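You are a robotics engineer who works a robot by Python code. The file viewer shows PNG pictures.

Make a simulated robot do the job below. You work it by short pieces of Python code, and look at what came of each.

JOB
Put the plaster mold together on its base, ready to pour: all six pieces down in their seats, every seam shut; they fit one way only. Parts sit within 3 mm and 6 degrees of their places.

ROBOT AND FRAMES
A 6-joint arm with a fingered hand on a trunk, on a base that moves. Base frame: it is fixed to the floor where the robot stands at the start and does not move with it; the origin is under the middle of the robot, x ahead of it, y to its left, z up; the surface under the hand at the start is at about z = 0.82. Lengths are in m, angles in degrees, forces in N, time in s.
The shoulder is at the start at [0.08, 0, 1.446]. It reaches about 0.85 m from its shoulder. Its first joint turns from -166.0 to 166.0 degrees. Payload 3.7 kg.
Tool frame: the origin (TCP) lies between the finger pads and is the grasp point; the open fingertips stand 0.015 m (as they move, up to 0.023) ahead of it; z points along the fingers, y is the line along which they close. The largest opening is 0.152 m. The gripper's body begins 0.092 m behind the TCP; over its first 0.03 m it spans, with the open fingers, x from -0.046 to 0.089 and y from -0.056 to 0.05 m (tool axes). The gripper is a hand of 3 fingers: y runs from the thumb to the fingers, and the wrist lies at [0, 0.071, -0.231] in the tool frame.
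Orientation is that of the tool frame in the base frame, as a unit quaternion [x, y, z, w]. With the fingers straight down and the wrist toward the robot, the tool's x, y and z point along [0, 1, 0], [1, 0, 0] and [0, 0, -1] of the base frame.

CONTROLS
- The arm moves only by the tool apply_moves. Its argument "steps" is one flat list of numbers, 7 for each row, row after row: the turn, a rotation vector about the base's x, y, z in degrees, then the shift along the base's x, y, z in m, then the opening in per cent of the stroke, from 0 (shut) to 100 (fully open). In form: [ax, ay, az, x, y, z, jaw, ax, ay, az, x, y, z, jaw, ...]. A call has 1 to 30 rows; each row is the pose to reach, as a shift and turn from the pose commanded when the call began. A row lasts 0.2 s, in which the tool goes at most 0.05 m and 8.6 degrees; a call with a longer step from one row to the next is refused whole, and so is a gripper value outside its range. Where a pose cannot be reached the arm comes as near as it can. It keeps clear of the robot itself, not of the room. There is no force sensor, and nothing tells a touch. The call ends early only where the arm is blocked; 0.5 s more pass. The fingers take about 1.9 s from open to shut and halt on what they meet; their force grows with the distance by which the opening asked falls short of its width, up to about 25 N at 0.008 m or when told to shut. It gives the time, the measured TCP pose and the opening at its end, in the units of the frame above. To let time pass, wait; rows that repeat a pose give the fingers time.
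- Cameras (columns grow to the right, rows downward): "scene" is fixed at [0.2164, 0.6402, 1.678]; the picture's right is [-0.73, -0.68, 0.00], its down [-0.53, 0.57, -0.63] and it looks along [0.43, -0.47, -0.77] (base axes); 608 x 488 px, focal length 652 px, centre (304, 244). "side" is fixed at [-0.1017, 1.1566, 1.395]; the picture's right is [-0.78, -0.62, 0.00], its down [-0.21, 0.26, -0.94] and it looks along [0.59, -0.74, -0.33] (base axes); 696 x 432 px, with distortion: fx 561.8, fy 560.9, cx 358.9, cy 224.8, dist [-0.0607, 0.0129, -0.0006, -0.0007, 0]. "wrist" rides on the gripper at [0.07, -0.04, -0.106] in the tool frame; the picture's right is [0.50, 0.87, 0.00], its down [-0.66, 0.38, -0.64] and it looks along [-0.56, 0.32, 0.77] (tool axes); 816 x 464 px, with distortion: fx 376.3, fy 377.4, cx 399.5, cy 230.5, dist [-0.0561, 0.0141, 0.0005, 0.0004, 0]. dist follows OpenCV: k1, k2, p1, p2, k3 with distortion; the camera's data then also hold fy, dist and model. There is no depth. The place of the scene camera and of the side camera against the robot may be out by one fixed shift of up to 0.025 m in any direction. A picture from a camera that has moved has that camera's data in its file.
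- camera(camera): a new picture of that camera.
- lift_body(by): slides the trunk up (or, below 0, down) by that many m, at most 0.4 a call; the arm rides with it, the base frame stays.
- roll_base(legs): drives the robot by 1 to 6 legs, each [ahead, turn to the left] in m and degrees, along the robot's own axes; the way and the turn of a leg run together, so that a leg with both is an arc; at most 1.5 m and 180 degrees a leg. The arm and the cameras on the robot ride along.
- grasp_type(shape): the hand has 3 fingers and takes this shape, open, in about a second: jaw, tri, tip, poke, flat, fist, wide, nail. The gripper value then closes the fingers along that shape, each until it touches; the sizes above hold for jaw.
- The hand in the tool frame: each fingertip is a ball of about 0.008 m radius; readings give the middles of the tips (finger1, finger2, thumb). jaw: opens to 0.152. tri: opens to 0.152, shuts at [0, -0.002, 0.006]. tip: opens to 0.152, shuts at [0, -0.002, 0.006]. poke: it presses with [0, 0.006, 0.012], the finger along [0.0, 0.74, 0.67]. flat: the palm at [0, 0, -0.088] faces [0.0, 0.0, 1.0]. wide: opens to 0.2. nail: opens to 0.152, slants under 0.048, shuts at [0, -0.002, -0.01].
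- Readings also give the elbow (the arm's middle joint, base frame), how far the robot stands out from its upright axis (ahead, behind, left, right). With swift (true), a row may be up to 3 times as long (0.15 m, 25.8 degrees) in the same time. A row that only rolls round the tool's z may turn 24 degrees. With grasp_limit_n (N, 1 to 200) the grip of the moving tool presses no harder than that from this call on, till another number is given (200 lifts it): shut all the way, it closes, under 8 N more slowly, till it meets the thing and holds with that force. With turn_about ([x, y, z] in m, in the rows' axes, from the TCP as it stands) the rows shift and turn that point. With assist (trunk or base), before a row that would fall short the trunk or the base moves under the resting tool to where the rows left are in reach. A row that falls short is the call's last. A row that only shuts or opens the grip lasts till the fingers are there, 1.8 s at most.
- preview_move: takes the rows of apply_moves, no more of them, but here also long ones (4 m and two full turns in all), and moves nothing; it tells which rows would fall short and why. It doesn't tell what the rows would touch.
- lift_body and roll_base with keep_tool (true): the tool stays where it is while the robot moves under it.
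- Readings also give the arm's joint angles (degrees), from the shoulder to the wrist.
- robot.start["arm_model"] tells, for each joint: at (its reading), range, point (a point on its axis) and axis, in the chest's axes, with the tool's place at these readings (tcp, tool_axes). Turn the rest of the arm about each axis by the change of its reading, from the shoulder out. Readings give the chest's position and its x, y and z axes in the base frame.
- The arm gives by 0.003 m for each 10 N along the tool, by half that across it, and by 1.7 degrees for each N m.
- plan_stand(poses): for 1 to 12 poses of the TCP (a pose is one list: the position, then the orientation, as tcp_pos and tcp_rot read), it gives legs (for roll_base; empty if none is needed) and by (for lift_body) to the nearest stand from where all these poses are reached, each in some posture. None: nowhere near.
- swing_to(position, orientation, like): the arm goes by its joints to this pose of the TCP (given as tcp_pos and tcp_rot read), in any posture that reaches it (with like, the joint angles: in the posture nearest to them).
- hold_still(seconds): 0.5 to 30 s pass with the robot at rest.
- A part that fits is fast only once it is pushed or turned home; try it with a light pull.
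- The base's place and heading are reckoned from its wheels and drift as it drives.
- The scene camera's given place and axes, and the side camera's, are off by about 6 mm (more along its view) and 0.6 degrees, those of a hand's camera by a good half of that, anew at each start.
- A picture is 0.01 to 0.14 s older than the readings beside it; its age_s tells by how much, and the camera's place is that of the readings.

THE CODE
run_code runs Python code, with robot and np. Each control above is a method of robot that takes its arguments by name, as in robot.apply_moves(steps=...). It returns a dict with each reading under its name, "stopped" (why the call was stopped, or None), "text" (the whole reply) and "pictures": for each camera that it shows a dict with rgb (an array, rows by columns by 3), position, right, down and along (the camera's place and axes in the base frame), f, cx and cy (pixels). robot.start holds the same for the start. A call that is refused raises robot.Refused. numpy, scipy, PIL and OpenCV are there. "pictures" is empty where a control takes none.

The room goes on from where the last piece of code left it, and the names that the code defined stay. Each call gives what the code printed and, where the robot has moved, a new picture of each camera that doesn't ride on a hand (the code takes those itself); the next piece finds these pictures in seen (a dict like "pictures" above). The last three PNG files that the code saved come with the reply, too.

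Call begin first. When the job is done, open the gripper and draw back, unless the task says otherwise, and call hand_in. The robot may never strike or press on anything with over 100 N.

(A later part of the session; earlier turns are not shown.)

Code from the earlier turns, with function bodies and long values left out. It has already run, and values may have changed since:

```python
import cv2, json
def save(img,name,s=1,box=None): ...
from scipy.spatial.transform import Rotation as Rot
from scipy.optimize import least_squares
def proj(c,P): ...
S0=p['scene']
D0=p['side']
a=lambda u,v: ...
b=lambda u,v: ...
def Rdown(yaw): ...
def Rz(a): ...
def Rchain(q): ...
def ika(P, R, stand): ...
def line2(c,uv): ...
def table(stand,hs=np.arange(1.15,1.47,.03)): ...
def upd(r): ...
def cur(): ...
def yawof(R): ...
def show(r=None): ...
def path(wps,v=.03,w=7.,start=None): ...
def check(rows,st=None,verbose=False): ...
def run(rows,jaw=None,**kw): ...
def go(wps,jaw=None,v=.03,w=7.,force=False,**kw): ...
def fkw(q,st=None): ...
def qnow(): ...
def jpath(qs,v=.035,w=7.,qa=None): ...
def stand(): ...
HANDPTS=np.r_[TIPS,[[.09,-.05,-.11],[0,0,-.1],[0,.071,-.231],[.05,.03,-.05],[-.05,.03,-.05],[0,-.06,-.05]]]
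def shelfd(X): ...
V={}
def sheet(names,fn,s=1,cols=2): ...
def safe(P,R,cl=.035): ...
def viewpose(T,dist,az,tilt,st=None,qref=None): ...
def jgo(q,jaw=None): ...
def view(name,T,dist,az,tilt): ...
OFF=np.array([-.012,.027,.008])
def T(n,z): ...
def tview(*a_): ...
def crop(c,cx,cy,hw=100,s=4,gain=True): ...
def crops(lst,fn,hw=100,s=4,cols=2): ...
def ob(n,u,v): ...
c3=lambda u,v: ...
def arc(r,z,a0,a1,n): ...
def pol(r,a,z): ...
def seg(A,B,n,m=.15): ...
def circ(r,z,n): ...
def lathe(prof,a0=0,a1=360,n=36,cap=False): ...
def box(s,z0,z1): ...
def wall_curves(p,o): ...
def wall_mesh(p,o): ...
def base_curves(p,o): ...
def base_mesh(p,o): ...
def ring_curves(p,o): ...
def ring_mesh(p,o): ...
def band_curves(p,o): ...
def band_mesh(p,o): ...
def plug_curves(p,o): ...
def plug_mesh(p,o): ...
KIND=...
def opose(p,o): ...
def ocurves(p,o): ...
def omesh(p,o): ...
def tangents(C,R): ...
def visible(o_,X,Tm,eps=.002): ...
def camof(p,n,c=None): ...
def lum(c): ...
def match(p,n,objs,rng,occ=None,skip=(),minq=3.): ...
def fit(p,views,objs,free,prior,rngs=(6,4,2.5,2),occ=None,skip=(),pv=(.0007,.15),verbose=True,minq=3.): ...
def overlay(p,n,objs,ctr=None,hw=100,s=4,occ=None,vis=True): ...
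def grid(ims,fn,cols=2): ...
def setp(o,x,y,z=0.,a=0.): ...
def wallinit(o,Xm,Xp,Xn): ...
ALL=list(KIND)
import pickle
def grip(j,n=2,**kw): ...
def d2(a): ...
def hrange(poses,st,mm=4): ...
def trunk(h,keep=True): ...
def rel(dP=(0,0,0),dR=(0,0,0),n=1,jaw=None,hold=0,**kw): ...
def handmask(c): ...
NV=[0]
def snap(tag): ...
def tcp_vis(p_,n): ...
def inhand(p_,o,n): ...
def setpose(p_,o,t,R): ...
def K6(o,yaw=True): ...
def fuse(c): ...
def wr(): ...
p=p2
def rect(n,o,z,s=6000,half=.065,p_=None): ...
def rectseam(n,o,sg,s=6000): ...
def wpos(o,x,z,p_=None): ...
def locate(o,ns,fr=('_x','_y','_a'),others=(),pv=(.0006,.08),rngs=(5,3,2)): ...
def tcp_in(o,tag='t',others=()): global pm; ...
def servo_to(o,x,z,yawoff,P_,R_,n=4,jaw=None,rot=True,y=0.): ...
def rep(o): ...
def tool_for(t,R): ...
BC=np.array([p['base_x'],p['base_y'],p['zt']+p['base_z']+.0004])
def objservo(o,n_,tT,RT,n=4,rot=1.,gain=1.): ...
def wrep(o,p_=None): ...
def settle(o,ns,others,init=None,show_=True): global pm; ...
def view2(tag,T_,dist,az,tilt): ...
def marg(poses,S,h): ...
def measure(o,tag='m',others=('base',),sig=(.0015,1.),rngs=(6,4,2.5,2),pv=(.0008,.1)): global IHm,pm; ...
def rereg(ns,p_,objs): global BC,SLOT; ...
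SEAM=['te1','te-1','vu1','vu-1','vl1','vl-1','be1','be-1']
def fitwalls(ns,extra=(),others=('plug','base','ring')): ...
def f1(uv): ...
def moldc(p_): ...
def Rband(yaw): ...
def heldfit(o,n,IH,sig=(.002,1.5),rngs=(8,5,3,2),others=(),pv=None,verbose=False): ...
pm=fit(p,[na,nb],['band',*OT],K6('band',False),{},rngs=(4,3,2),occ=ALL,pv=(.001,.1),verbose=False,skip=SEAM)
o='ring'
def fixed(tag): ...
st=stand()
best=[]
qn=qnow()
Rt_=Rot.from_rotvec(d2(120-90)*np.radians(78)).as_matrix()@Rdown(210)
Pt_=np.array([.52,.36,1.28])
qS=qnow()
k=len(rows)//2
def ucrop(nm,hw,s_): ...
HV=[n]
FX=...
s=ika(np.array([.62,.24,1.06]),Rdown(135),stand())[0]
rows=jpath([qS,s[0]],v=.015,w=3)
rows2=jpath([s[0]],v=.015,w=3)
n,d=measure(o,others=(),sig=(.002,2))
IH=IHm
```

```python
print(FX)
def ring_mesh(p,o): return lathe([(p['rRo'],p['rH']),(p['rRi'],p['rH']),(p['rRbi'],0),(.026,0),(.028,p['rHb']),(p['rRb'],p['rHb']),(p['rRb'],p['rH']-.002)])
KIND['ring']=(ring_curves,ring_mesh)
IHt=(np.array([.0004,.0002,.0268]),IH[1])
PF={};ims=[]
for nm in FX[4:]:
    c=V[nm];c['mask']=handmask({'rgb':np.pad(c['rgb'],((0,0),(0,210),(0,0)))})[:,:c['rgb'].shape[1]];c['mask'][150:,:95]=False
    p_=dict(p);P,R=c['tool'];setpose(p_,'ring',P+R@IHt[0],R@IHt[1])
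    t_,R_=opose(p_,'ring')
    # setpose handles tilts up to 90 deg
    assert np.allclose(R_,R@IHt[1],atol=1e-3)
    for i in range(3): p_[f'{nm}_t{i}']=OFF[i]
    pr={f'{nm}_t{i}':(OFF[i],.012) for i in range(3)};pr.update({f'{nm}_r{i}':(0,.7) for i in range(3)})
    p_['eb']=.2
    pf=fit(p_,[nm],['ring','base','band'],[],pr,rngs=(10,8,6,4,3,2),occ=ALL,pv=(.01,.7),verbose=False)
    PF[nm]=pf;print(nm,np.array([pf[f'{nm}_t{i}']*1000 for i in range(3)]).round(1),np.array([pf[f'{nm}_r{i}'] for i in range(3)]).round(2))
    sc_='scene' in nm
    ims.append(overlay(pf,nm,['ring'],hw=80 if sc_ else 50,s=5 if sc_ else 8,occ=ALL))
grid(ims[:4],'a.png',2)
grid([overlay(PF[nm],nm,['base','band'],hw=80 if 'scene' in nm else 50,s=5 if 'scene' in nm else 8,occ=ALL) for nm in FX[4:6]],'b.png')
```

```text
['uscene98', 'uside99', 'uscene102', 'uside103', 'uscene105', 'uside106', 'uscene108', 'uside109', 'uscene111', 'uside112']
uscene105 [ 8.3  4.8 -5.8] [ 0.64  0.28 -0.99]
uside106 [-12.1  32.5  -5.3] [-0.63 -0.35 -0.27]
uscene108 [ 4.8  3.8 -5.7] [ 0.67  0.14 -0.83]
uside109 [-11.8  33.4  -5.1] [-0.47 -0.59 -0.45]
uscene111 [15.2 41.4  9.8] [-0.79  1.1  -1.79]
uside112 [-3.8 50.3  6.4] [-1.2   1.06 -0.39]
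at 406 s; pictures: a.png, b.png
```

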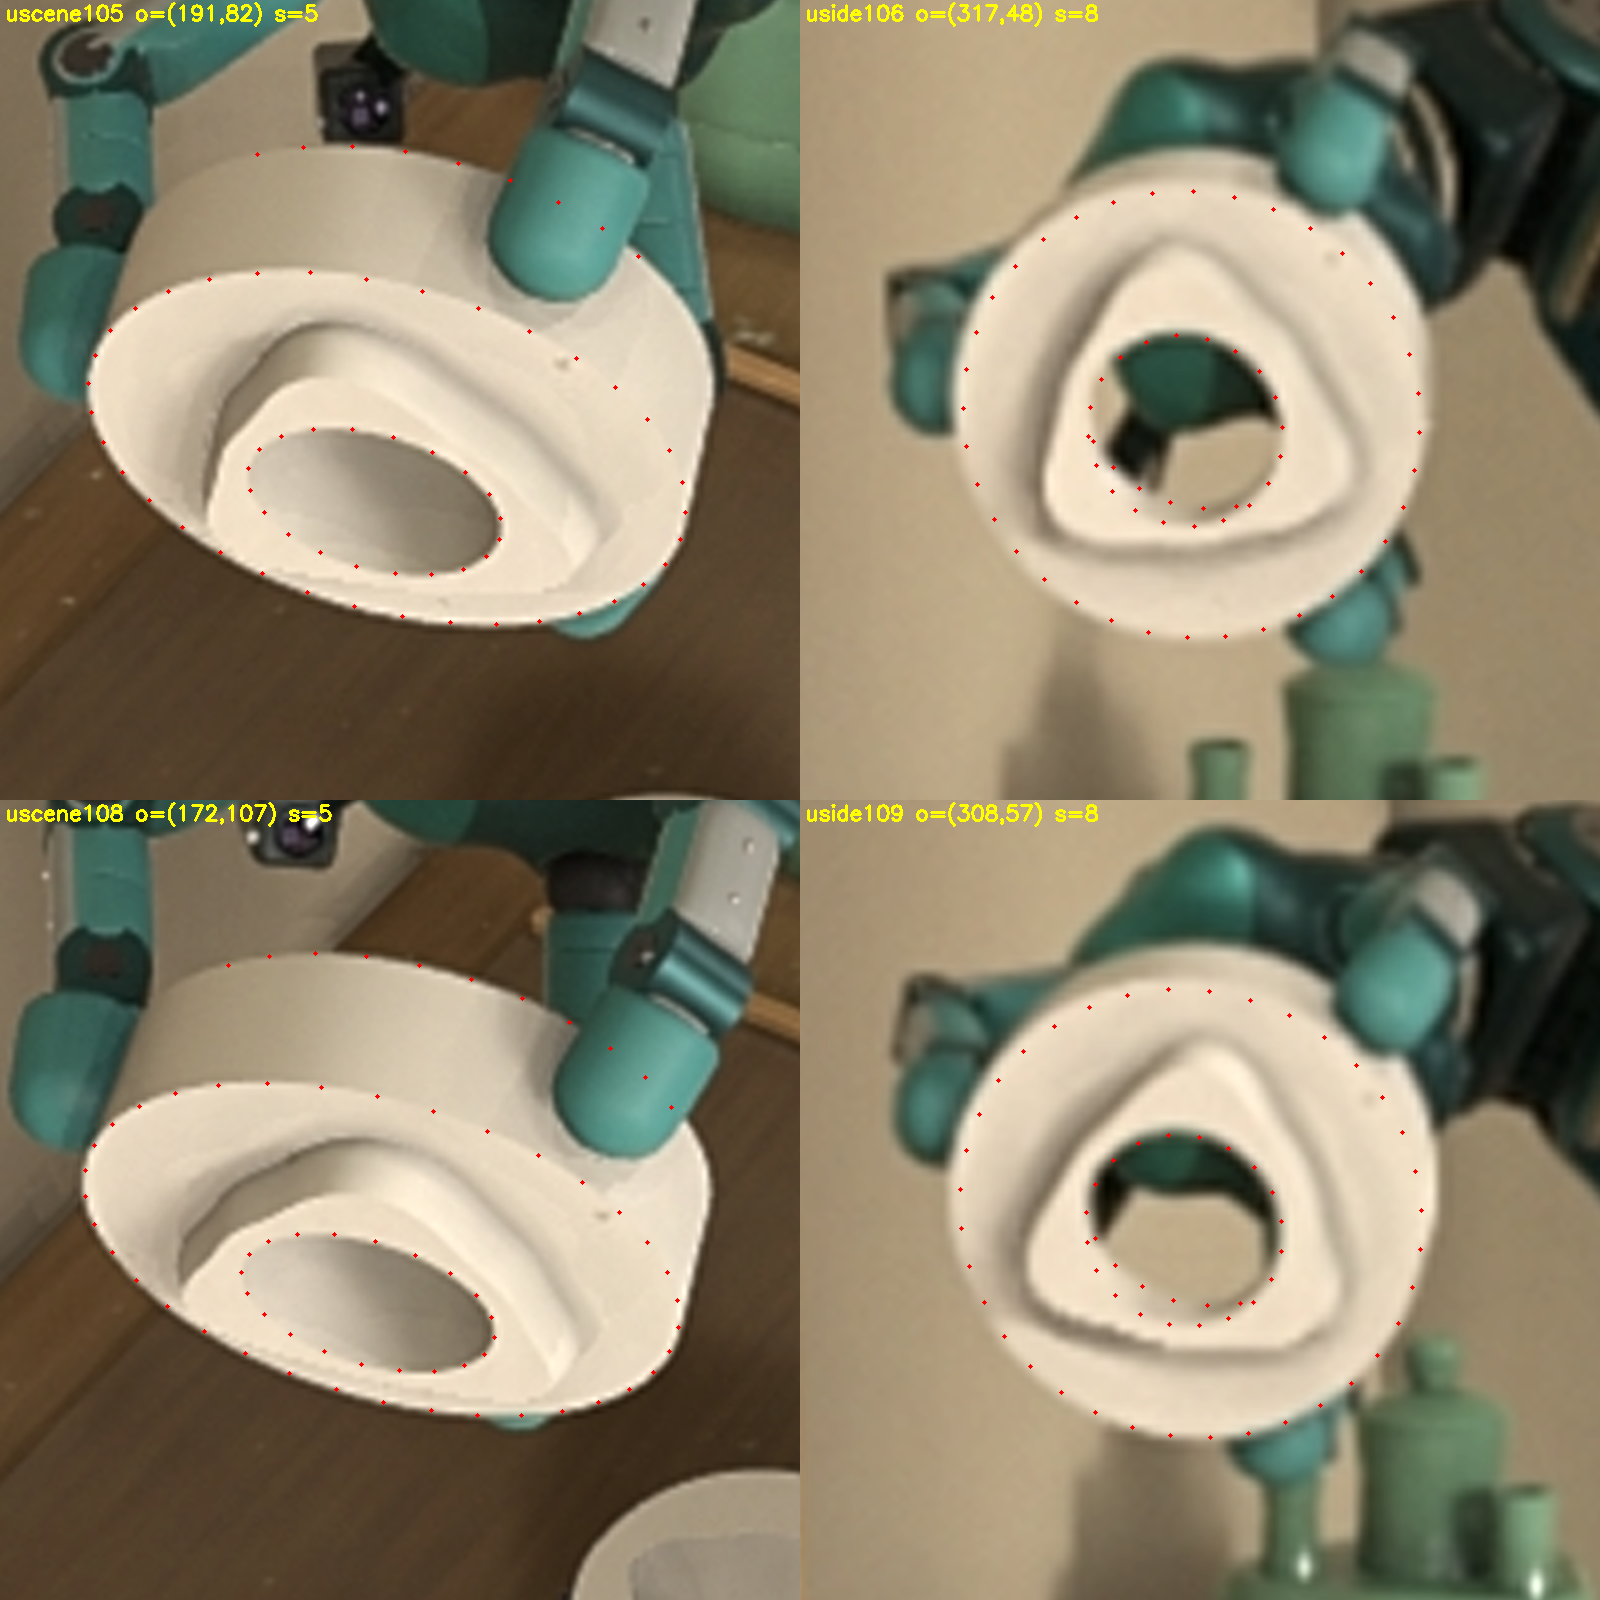

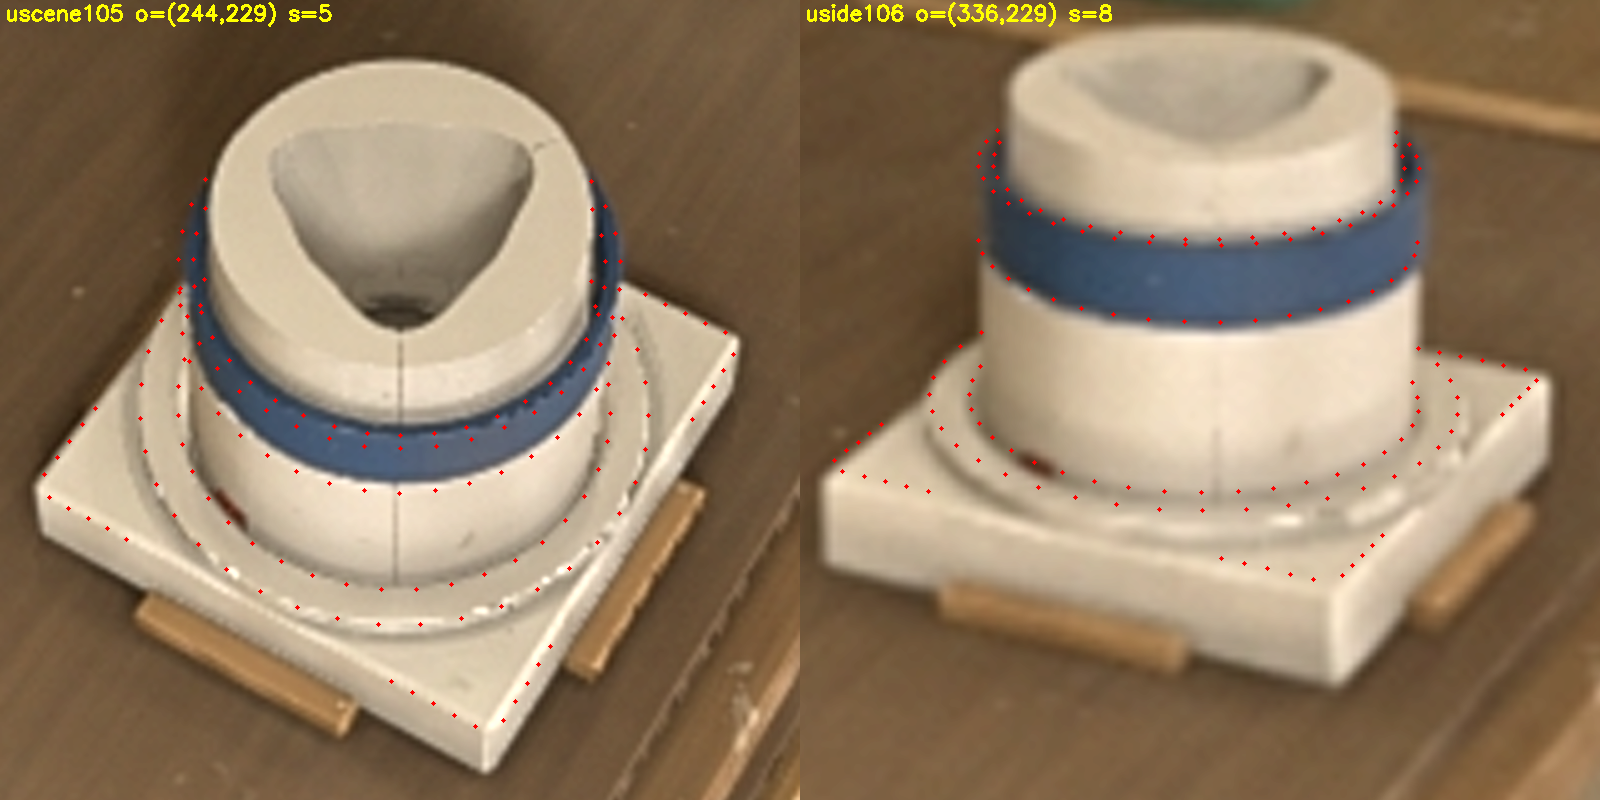

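```python
pi_,_=pickle.load(open('state1.pkl','rb'))
for k in ['dRo','dRi','dRbo','dRbi','dH']: pi_[k]=p[k]
V['S0']=dict(S0);V['D0']=dict(D0);CAMF={}
mk=np.zeros((432,696),bool);mk[:,:317]=True;mk[295:345,215:265]=False;V['D0']['mask']=mk
X3=lambda o_,l:opose(pi_,o_)[0]+opose(pi_,o_)[1]@np.array(l)
s_=.0765
manual={'S0':[(X3('base',(0,0,.01)),a(922,622)),(X3('base',(-s_,s_,0)),a(988,858)),(X3('base',(s_,s_,0)),a(672,690)),(X3('base',(-s_,-s_,0)),a(1163,585)),(X3('wA',pol(.052,-60,.1)),a(595,1045)),(X3('wA',pol(.052,60,.1)),a(463,857)),(X3('plug',(0,0,.024)),a(862,120)),(X3('ring',(0,0,.0354)),a(520,508)),(X3('wC',pol(.06,-60,0)),a(1188,263)),(X3('wB',pol(.052,-60,.1)),a(865,247))],
'D0':[(X3('base',(0,0,.01)),b(745,398)),(X3('base',(-s_,s_,0)),b(815,492)),(X3('base',(s_,s_,0)),b(560,440)),(X3('base',(-s_,-s_,0)),b(921,386)),(X3('wA',pol(.052,-60,.1)),b(552,468)),(X3('wA',pol(.06,-60,0)),b(572,667)),(X3('wC',pol(.06,-60,0)),b(907,290)),(X3('wB',pol(.052,-60,.1)),b(678,194))]}
ims=[]
for nm in ('S0','D0'):
    keys=[f'{nm}_t{i}' for i in range(3)]+[f'{nm}_r{i}' for i in range(3)]
    def f(x):
        pp=dict(pi_);pp.update(zip(keys,x));return np.r_[(proj(camof(pp,nm),[m[0] for m in manual[nm]])-np.array([m[1] for m in manual[nm]])).ravel(),(x[:3]-OFF)/.012,x[3:]/.7]
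    s=least_squares(f,np.r_[OFF,0,0,0],x_scale=[.01]*3+[1]*3);print(nm,s.x,np.abs(s.fun).max())
    pp=dict(pi_);pp.update(zip(keys,s.x));pp['eb']=.2
    pr={k:(OFF[i],.012) if i<3 else (0,.7) for i,k in enumerate(keys)}
    pf=fit(pp,[nm],ALL,['eb'],{**pr,'eb':(.2,.3)},rngs=(2.5,2,1.5),occ=ALL,pv=(.01,.7));print([round(pf[k],4) for k in keys],pf['eb'])
    c=camof(pf,nm);dyaw=p['base_a']-pi_['base_a'];b0,b1=opose(pi_,'base')[0],opose(p,'base')[0]
    CAMF[nm]=dict(position=Rz(dyaw)@(c['position']-b0)+b1,right=Rz(dyaw)@c['right'],down=Rz(dyaw)@c['down'],along=Rz(dyaw)@c['along'],eb=pf['eb'])
ims=[]
for nm in FX[2:]:
    c=V[nm];cf=CAMF['S0' if 'scene' in nm else 'D0'];c.update(cf)
    c['mask']=handmask({'rgb':np.pad(c['rgb'],((0,0),(0,210),(0,0)))})[:,:c['rgb'].shape[1]];c['mask'][150:,:95]=False
    p_=dict(p);P,R=c['tool'];setpose(p_,'ring',P+R@IHt[0],R@IHt[1]);p_['eb']=cf['eb']
    pf=fit(p_,[nm],['ring'],[],{},rngs=(5,3,2,1.5),occ=ALL,pv=(.003,.02),verbose=False)
    PF[nm]=pf;print(nm,np.array([pf[f'{nm}_t{i}']*1000 for i in range(3)]).round(1))
def rectring(nm,z,s=5000,half=.056):
    pf=PF[nm];t,R=opose(pf,'ring');c=camof(pf,nm);N=int(2*half*s)
    gx,gy=np.meshgrid(np.arange(N)/s-half,half-np.arange(N)/s)
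    uv=proj(c,np.c_[gx.ravel(),gy.ravel(),np.full(N*N,z)]@R.T+t).reshape(N,N,2).astype(np.float32)
    im=cv2.remap(V[nm]['rgb'],uv[...,0],uv[...,1],cv2.INTER_CUBIC).astype(float);hi=np.percentile(im,99);im=np.clip((im-hi*.5)/(hi*.5)*250,0,255).astype(np.uint8)
    for r_ in (.022,.03,.04): cv2.circle(im,(N//2,N//2),int(r_*s),(255,0,0),1)
    cv2.putText(im,nm,(5,20),0,.7,(255,255,0),2);return im
grid([rectring(nm,0.) for nm in FX[4::2]+FX[5::2]],'a.png',3)
```

```text
S0 [-0.0006  0.0063 -0.003   0.6043 -0.0259 -0.4301] 1.726258603495794
rng 2.5 n 643 med 0.187 inl 0.89
rng 2 n 628 med 0.163 inl 0.95
rng 1.5 n 608 med 0.152 inl 0.99
[np.float64(0.0048), np.float64(0.0081), np.float64(-0.0054), np.float64(0.4534), np.float64(0.2539), np.float64(-0.627)] 0.31545567378437234
D0 [-0.0078  0.0222  0.0054 -0.0159 -0.3592 -0.1071] 1.0169068926371665
rng 2.5 n 473 med 0.365 inl 0.82
rng 2 n 471 med 0.322 inl 0.87
rng 1.5 n 441 med 0.227 inl 0.98
[np.float64(-0.0072), np.float64(0.0156), np.float64(0.0033), np.float64(-0.057), np.float64(-0.1672), np.float64(0.0267)] 0.19751093587912766
uscene102 [-1.1 -1.2  1.1]
uside103 [-0.7 -0.7 -0.4]
uscene105 [ 1.4 -1.9 -0.9]
uside106 [ 1.5  0.4 -1.1]
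uscene108 [-0.6 -1.6  0.3]
uside109 [ 0.4 -0.4 -1.1]
uscene111 [ 0.3 -0.7  0.3]
uside112 [ 1.2  0.  -1.5]
at 406 s; pictures: a.png
```

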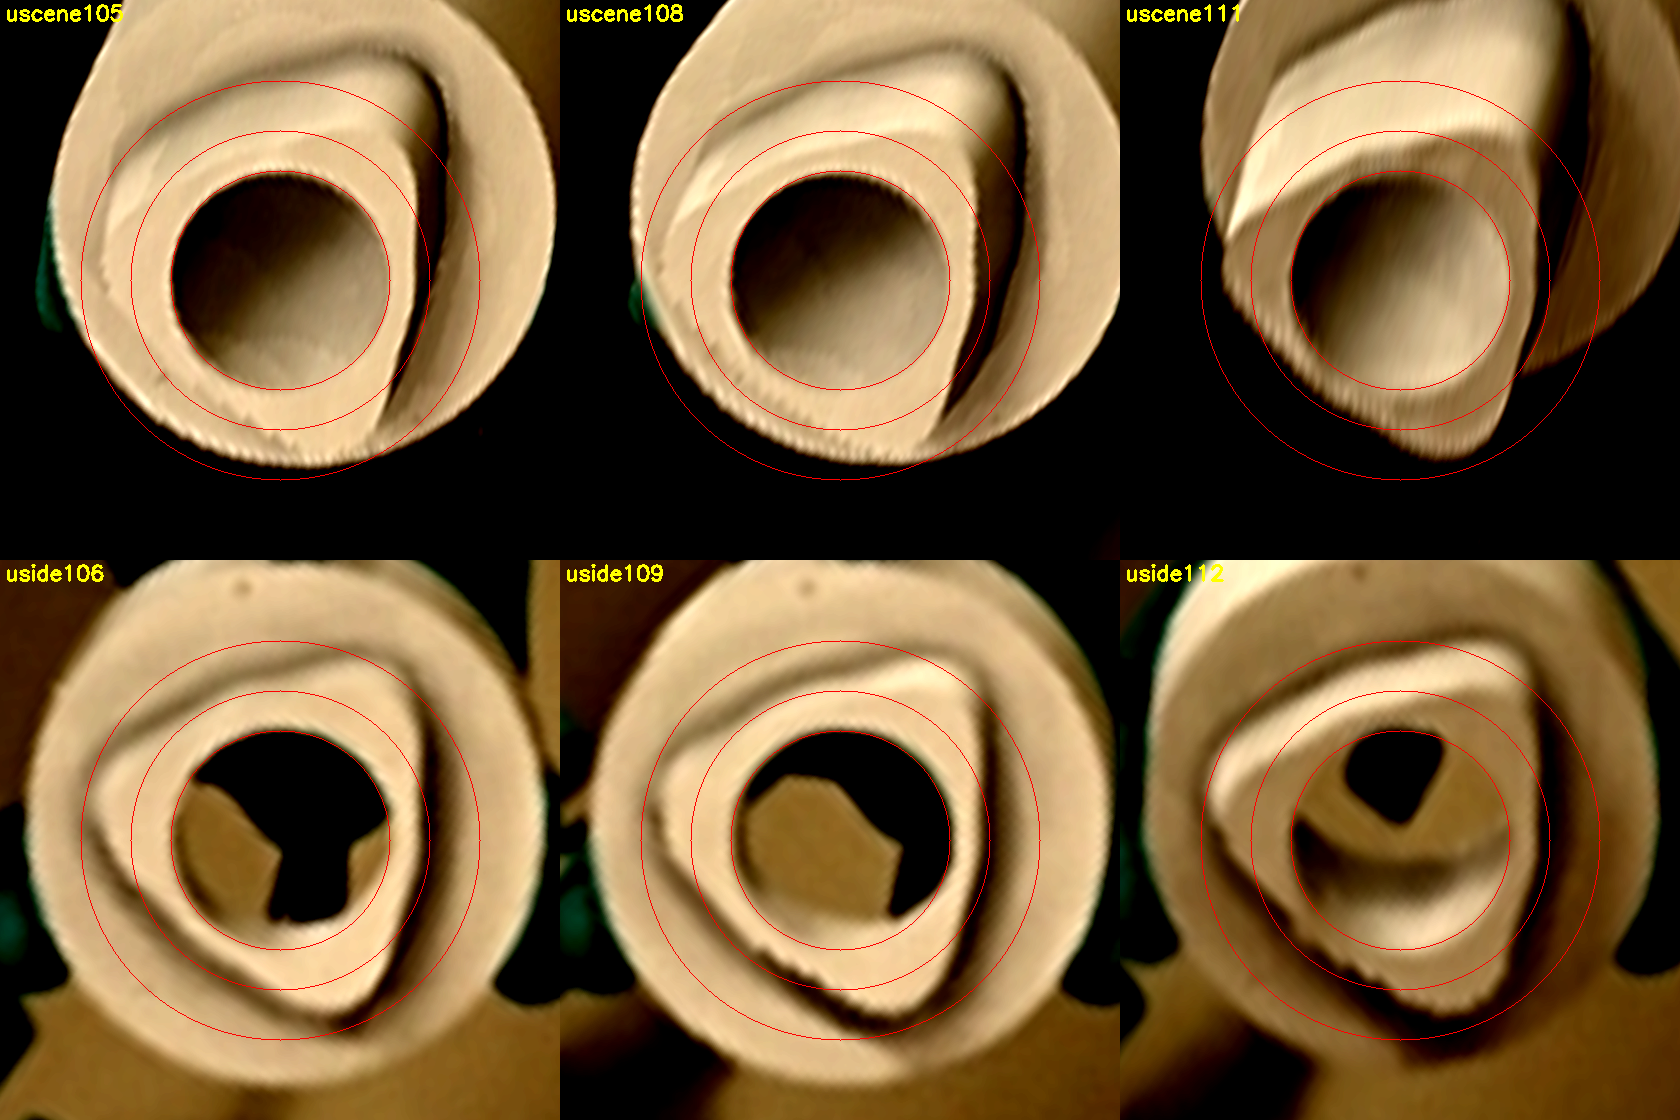

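```python
def lobe(r0,amp,phi,z,n=90):
    a_=np.radians(np.arange(n)*360/n);r_=r0+amp*((1+np.cos(3*a_))/2)**2;a2=a_+np.radians(phi);return np.c_[r_*np.cos(a2),r_*np.sin(a2),np.full(n,z)]
def spig_curves(p,o): return {'sp':lobe(p['sr0'],p['samp'],p['spig_n'],0.),'bi':circ(p['rRbi'],0,20),'bo':circ(p['rRb'],p['rHb'],36)}
KIND['spig']=(spig_curves,ring_mesh)
res_=[]
for nm in FX[2:]:
    pf=dict(PF[nm]);setpose(pf,'spig',*opose(pf,'ring'));pf.update(sr0=.027,samp=.009,spig_n=48.)
    pr={'sr0':(.027,.0007),'samp':(.009,.0005),'spig_n':(48,5)};pr.update({f'{nm}_t{i}':(pf[f'{nm}_t{i}'],.0003) for i in range(3)})
    pf=fit(pf,[nm],['spig'],['sr0','samp','spig_n'],pr,rngs=(3,2,1.5) if 'scene' in nm else (2,1.5,1.25),occ=['spig'],pv=(.001,.02),verbose=False,minq=1.5)
    print(nm,round(pf['spig_n'],2),'+-',round(pf['_sd']['spig_n'],2),round(pf['sr0'],4),round(pf['samp'],4));res_.append((nm,pf))
grid([overlay(pf,nm,['spig'],hw=66.7 if 'scene' in nm else 44.5,s=4 if 'scene' in nm else 6)[:533,:533] for nm,pf in res_[2::2]+res_[3::2]],'a.png',3)
```

```text
uscene102 47.5 +- 2.79 0.0272 0.009
uside103 52.79 +- 1.18 0.0266 0.0091
uscene105 51.31 +- 0.63 0.0267 0.0089
uside106 50.57 +- 0.91 0.0267 0.0089
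uscene108 51.42 +- 0.63 0.0266 0.0089
uside109 50.67 +- 0.89 0.0267 0.0088
uscene111 51.55 +- 0.9 0.0269 0.0091
uside112 50.95 +- 0.79 0.0267 0.0091
at 406 s; pictures: a.png
```

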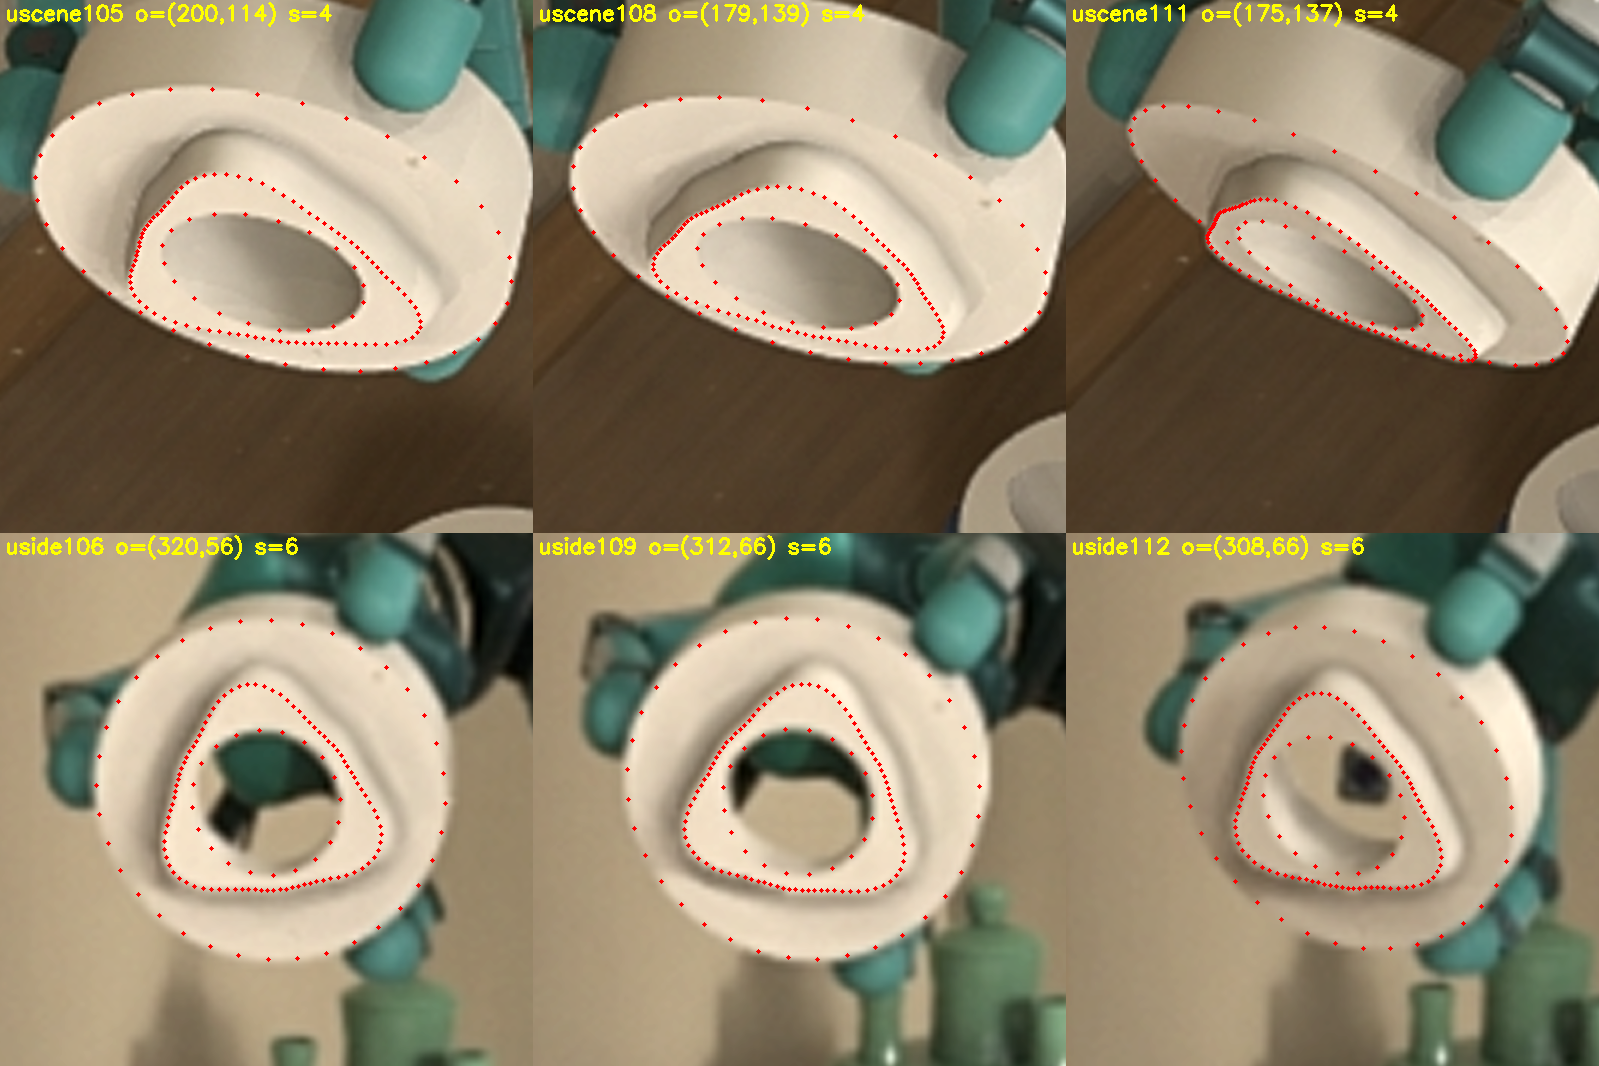

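```python
PHI=51.2
def mouth_curves(p,o): return {'m':lobe(p['mr0'],p['mamp'],0.,0.)}
KIND['mouth']=(mouth_curves,lambda p,o: lathe([(.001,-.05),(.002,-.05),(.002,-.051)],n=3))
pf=fit(p,['m86','a90'] if 'a90' in V else ['m86'],['wA','wB','wC','base'],[],{},rngs=(3,2),occ=['wA','wB','wC','base','band'],pv=(.001,.1),verbose=False,skip=SEAM)
vs=[k for k in ('m86','a90') if k in V];print(vs)
pf.update(mr0=.03,mamp=.01);setpose(pf,'mouth',BC+[0,0,.1],Rz(p['base_a']))
pf=fit(pf,vs,['mouth'],['mr0','mamp','mouth_x','mouth_y','mouth_a'],{},rngs=(4,3,2),occ=['mouth'],pv=None)
print(pf['mr0'],pf['mamp'],(opose(pf,'mouth')[0]-BC)*1000,pf['mouth_a'],p['base_a'])
grid([overlay(pf,k,['mouth'],hw=160,s=2.5) for k in vs],'a.png')
MOUTH=opose(pf,'mouth')[0];MA=pf['mouth_a']
for k in range(3):
    Rr=Rz(MA-PHI+120*k);ps=[tool_for([*MOUTH[:2],BC[2]+z],Rr) for z in (.09,.13)]
    print(k,yawof(ps[0][1]),[(np.round(s[0][0]),round(s[0][1],1)) if s else None for s in (ika(P,R,(*stand()[:3],1.475)) for P,R in ps)])
```

```text
['m86', 'a90']
rng 4 n 155 med 0.271 inl 0.92
rng 3 n 159 med 0.226 inl 0.93
rng 2 n 150 med 0.206 inl 0.93
0.03011294524037923 0.010268447458338019 [ -0.2495   0.4901 100.    ] 10.784912363839775 10.547658123334056
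0 107.73418775353122 [(array([  10.,   16.,    0.,   94.,  -38.,  -95., -115.]), np.float64(20.2)), (array([  10.,   17.,    0.,  100.,  -39., -101., -120.]), np.float64(13.8))]
1 -132.2658122464688 [(array([ 28.,  14.,   0.,  96.,  35., -90., 122.]), np.float64(24.9)), (array([ 28.,  16.,   0., 103.,  36., -97., 127.]), np.float64(18.3))]
2 -12.265812246468778 [(array([  20.,   33.,    0.,   65.,    4., -138.,    5.]), np.float64(-22.7)), (array([  20.,   33.,    0.,   73.,    4., -146.,    6.]), np.float64(-30.9))]
at 406 s; pictures: a.png
```

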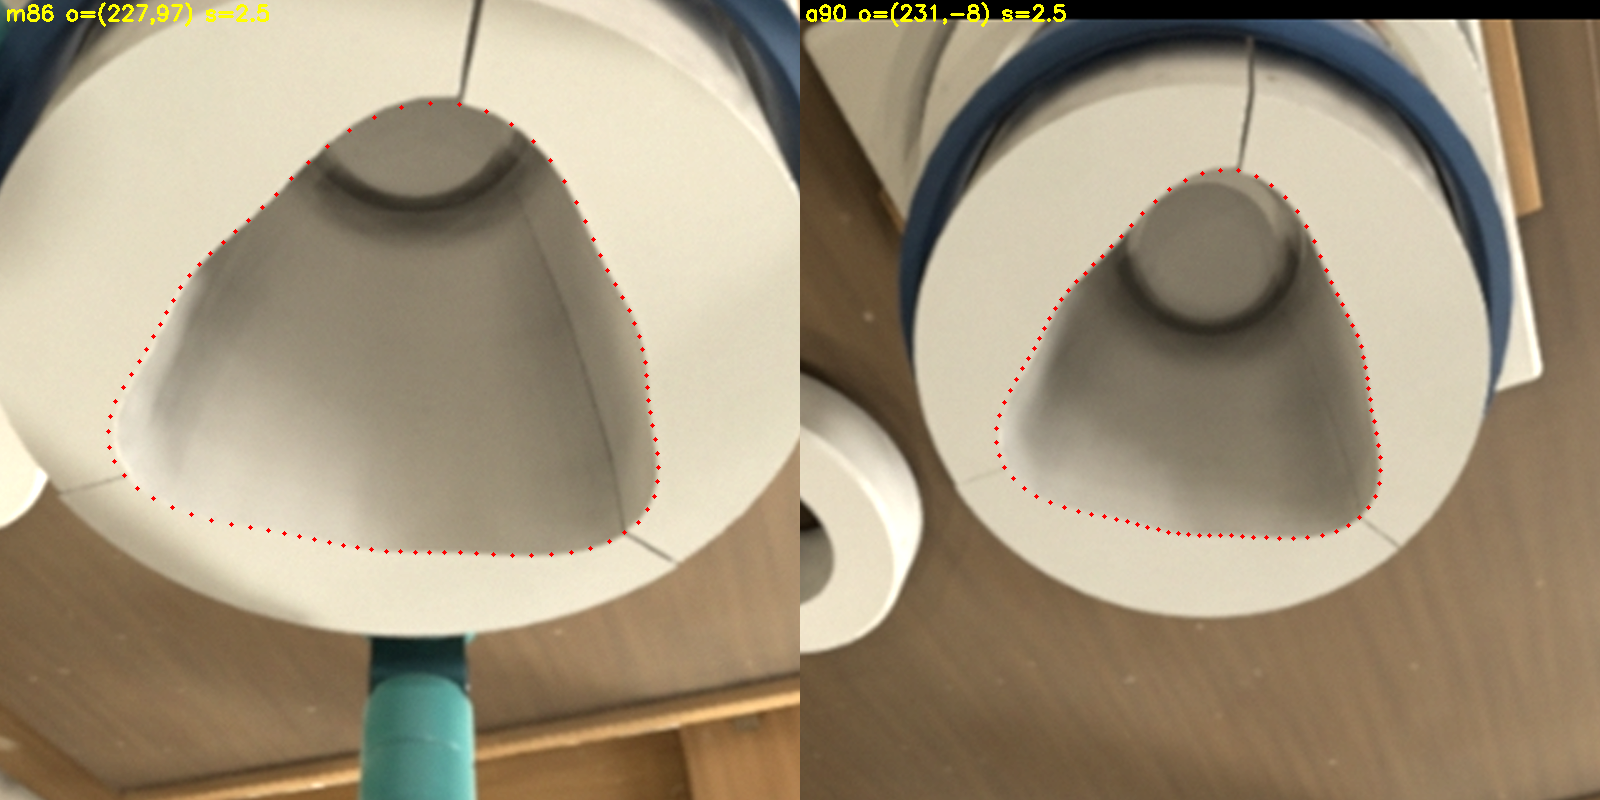

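```python
RR=Rz(MA-PHI);IHR=IH[1].copy()
OT=('base','band','wA','wB','wC')
go([tool_for([*MOUTH[:2],BC[2]+.15],RR),tool_for([*MOUTH[:2],BC[2]+.116],RR)],v=.012,w=3);show()
n,d=measure(o,others=OT,pv=(.001,.1));rep(o);print('target yaw',MA-PHI,'mouth',(MOUTH-BC)*1000)
grid([overlay(pm,n,[o,*OT],ctr=(400,220),occ=ALL,hw=220,s=3)],'b.png',1)
```

```text
t 409.4 P [0.5551 0.2394 1.0037] yaw 107.6 z [-0.0049  0.0053 -1.    ] gap 0.0936 q [9.6, 16.9, 0.0, 99.2, -38.6, -100.6, -118.8] h 1.4668 st [0.0674, 0.2761, 11.1] stopped None
m114 off mm [ -1.98   2.89 115.14] tilt 0.2 0.16 yaw -40.57 | inhand [ 0.3  0.4 27.2] cam corr [-0.4  0.8 -1.2] [-0.02 -0.05 -0.01]
   in-hand tilt deg [0.12 0.1 ] yaw -121.86 tips [[0.0494, 0.0282, 0.0058], [-0.0482, 0.0275, 0.0058], [-0.0001, -0.0544, 0.0061]]
target yaw -40.41508763616023 mouth [ -0.2495   0.4901 100.    ]
at 409 s; pictures: scene, side, b.png
```

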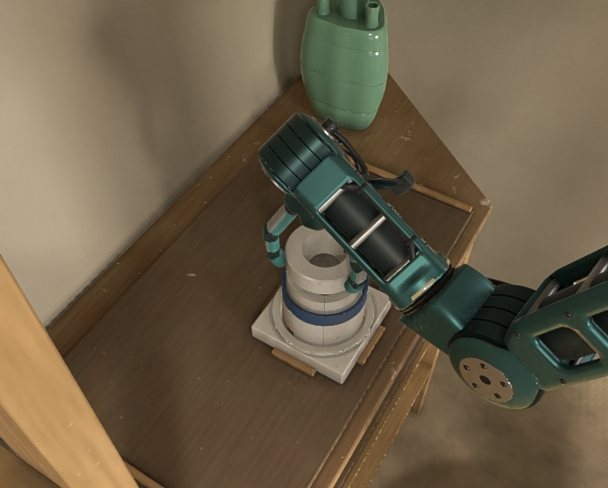

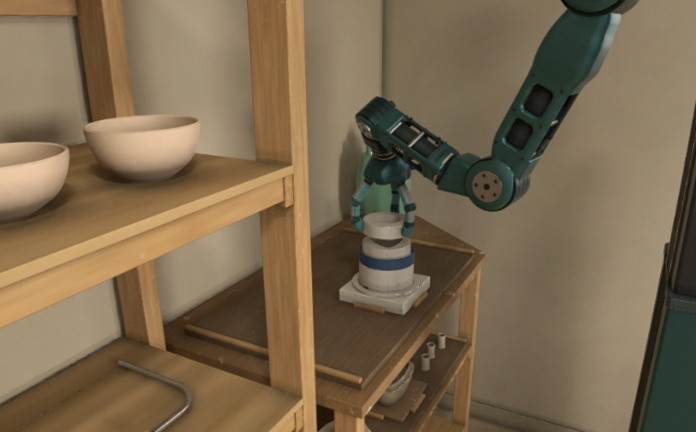

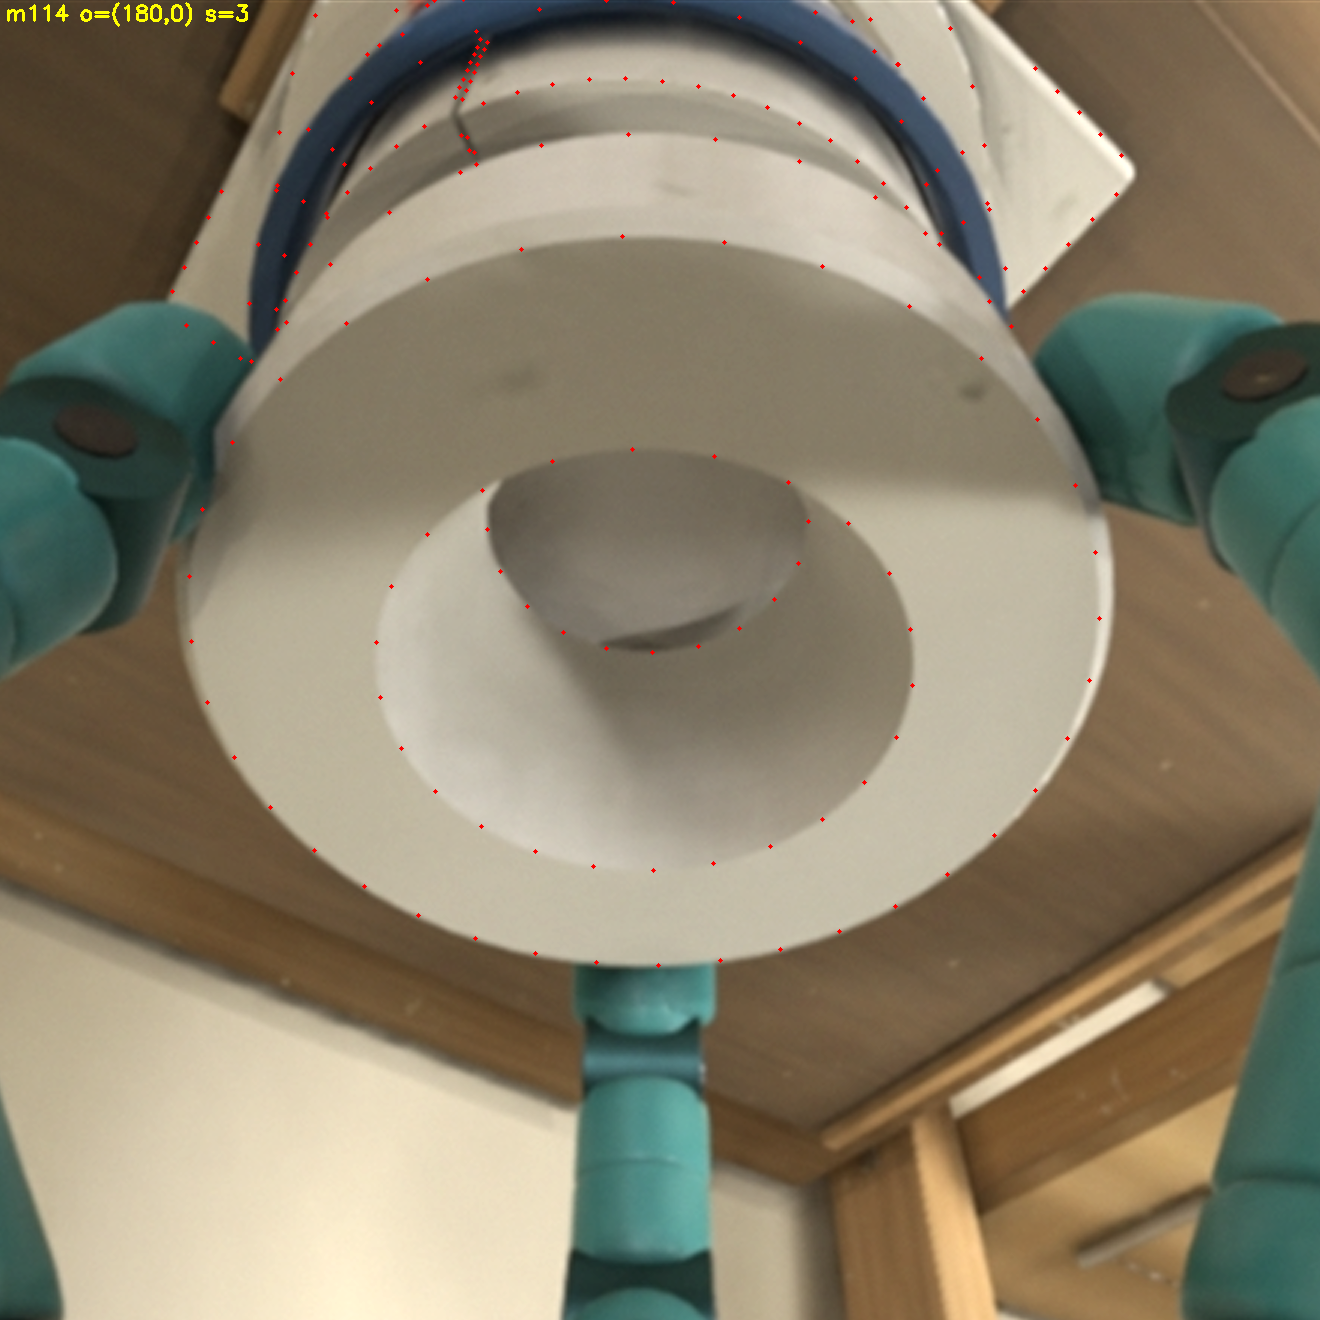

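```python
tc=(MOUTH[:2]+BC[:2])/2;IH=IHm
for z,rot,g in ((.105,.3,.7),(.102,.2,.5),(.0965,.0,.4)):
    objservo(o,n,[*tc,BC[2]+z],RR,n=4,rot=rot,gain=g)
    n,d=measure(o,others=OT,pv=(.001,.1));rep(o)
    if abs(IHm[0][2]-IH[0][2])>.001 or abs(d[2]-z)>.002 or (z<.103 and np.linalg.norm(d[:2]-(tc-BC[:2]))>.0018): print('check');break
grid([overlay(pm,n,[o,*OT],ctr=(400,220),occ=ALL,hw=220,s=3)],'b.png',1)
```

```text
m115 off mm [ -0.11  -0.08 105.54] tilt -0.19 -0.15 yaw -40.49 | inhand [ 0.3  0.4 27.1] cam corr [-0.1  0.9 -0.2] [-0.02 -0.   -0.02]
   in-hand tilt deg [0.07 0.1 ] yaw -121.88 tips [[0.0494, 0.0282, 0.0058], [-0.0482, 0.0275, 0.0058], [-0.0001, -0.0544, 0.0061]]
m116 off mm [  0.52   0.27 101.78] tilt -0.16 -0.02 yaw -40.53 | inhand [ 0.3  0.5 27.1] cam corr [-0.3  0.6  0. ] [-0.01  0.03 -0.02]
   in-hand tilt deg [-0.02  0.05] yaw -121.88 tips [[0.0494, 0.0282, 0.0058], [-0.0482, 0.0275, 0.0058], [-0.0001, -0.0544, 0.0061]]
m117 off mm [ 0.19  0.55 97.06] tilt -0.13 -0.07 yaw -40.4 | inhand [ 0.3  0.5 27.1] cam corr [ 0.1  0.3 -0.1] [-0.02  0.01 -0.03]
   in-hand tilt deg [0.01 0.05] yaw -121.89 tips [[0.0494, 0.0282, 0.0058], [-0.0482, 0.0275, 0.0058], [-0.0001, -0.0544, 0.0061]]
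at 414 s; pictures: scene, side, b.png
```

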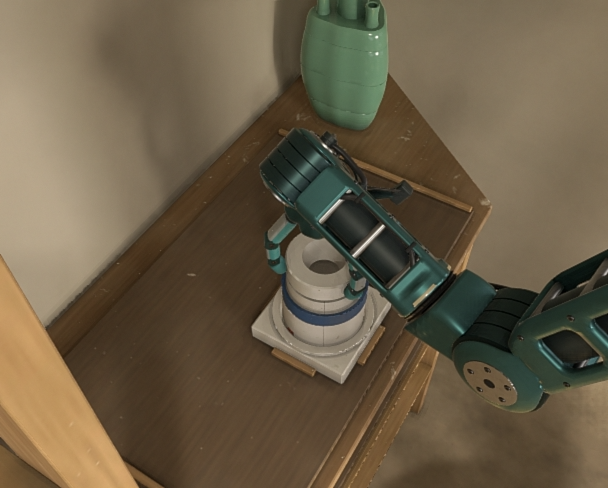

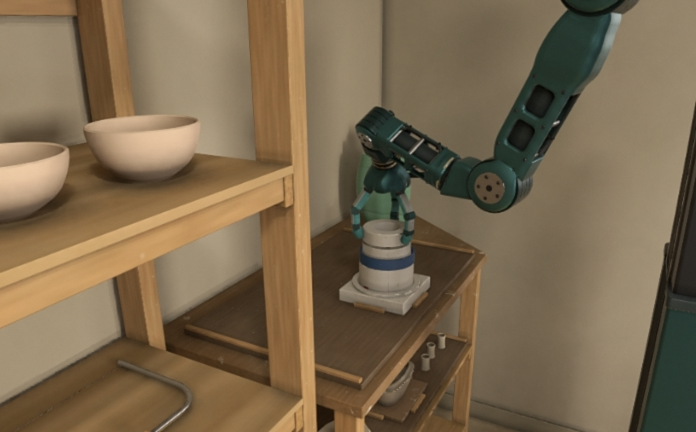

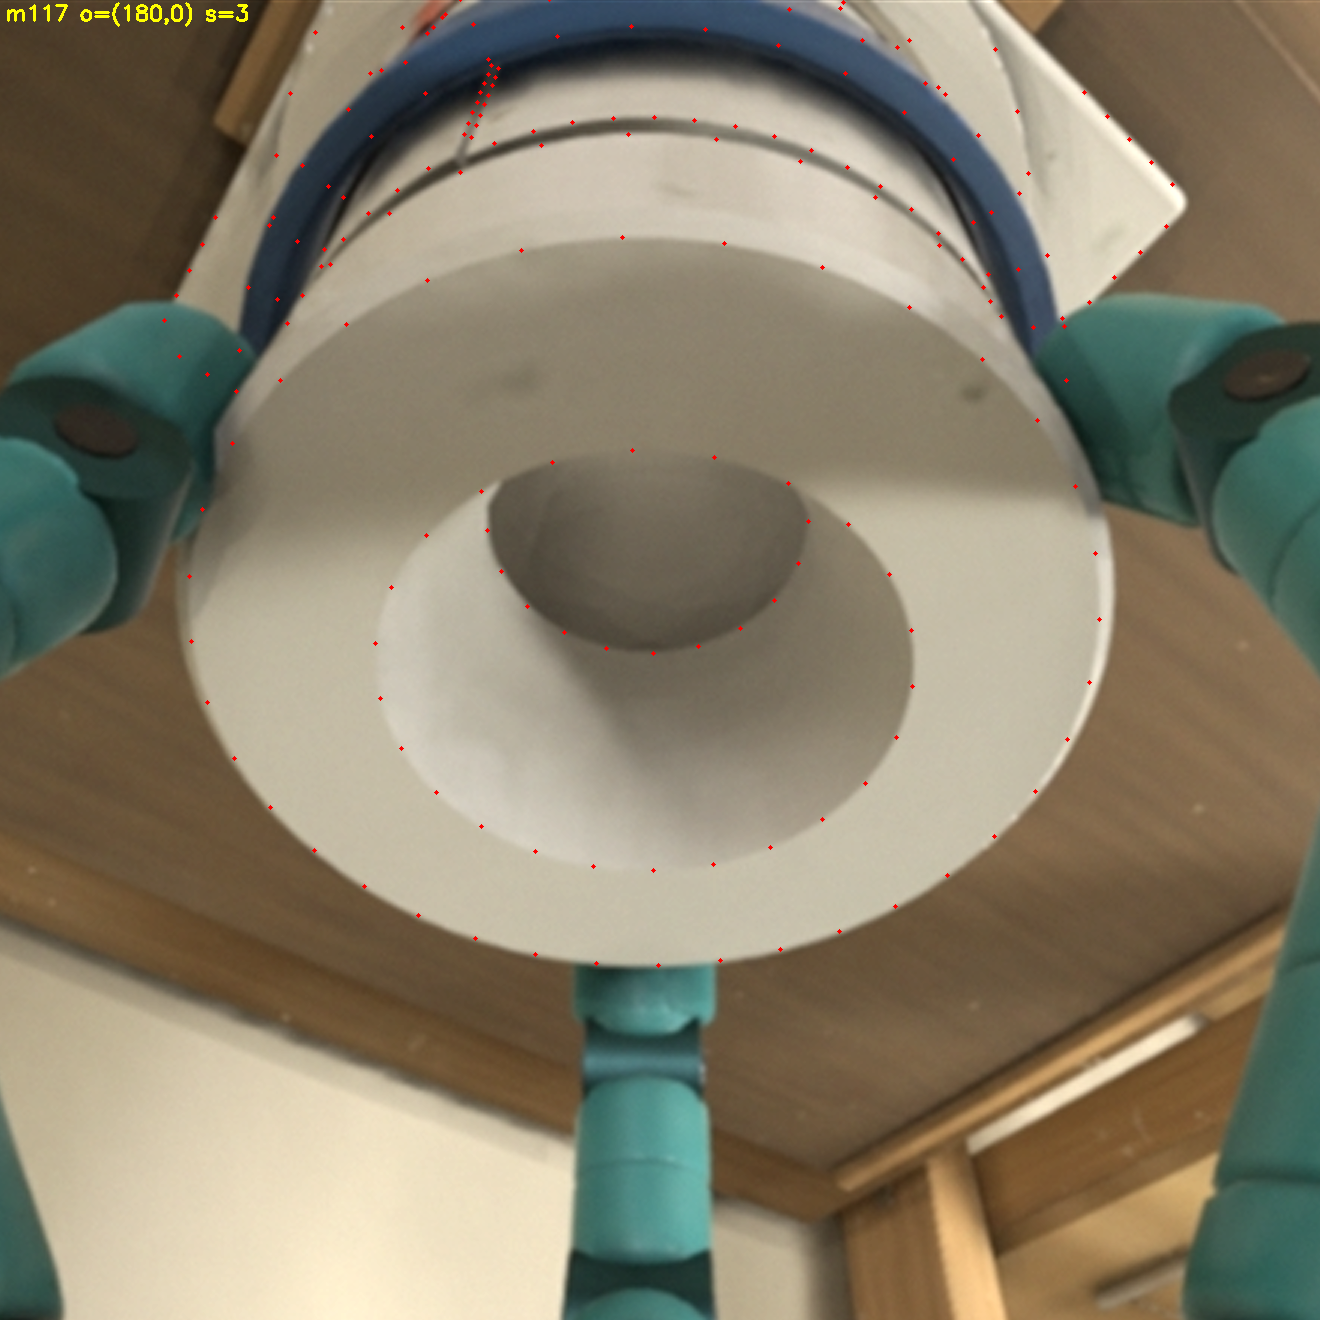

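```python
objservo(o,n,[*tc,BC[2]+.0925],RR,n=4,rot=0,gain=.3)
n,d=measure(o,others=OT,pv=(.001,.1));rep(o)
objservo(o,n,[*tc,BC[2]+.0898],RR,n=3,rot=0,gain=.3)
n,d=measure(o,others=OT,pv=(.001,.1));rep(o);show()
save(V[n]['rgb'],'a.png',3,(200,0,600,200))
```

```text
m118 off mm [-0.83 -0.07 91.84] tilt -0.32 0.02 yaw -40.48 | inhand [ 0.5  0.5 26.9] cam corr [-0.7  0.9 -0.3] [-0.08 -0.08 -0.04]
   in-hand tilt deg [-0.13  0.12] yaw -121.9 tips [[0.0494, 0.0282, 0.0058], [-0.0482, 0.0275, 0.0058], [-0.0001, -0.0544, 0.0061]]
m119 off mm [-0.77 -0.04 91.52] tilt -0.31 0.14 yaw -40.48 | inhand [ 0.5  0.5 26.8] cam corr [-0.7  0.8 -0.2] [-0.08 -0.08 -0.04]
   in-hand tilt deg [-0.22  0.08] yaw -121.9 tips [[0.0494, 0.0282, 0.0058], [-0.0482, 0.0275, 0.0058], [-0.0001, -0.0544, 0.0061]]
t 416.7 P [0.5573 0.2371 0.9788] yaw 107.7 z [ 0.0023 -0.0017 -1.    ] gap 0.093 q [9.8, 15.9, 0.0, 95.2, -38.4, -96.2, -115.7] h 1.4659 st [0.0674, 0.2761, 11.1] stopped None
at 417 s; pictures: scene, side, a.png
```

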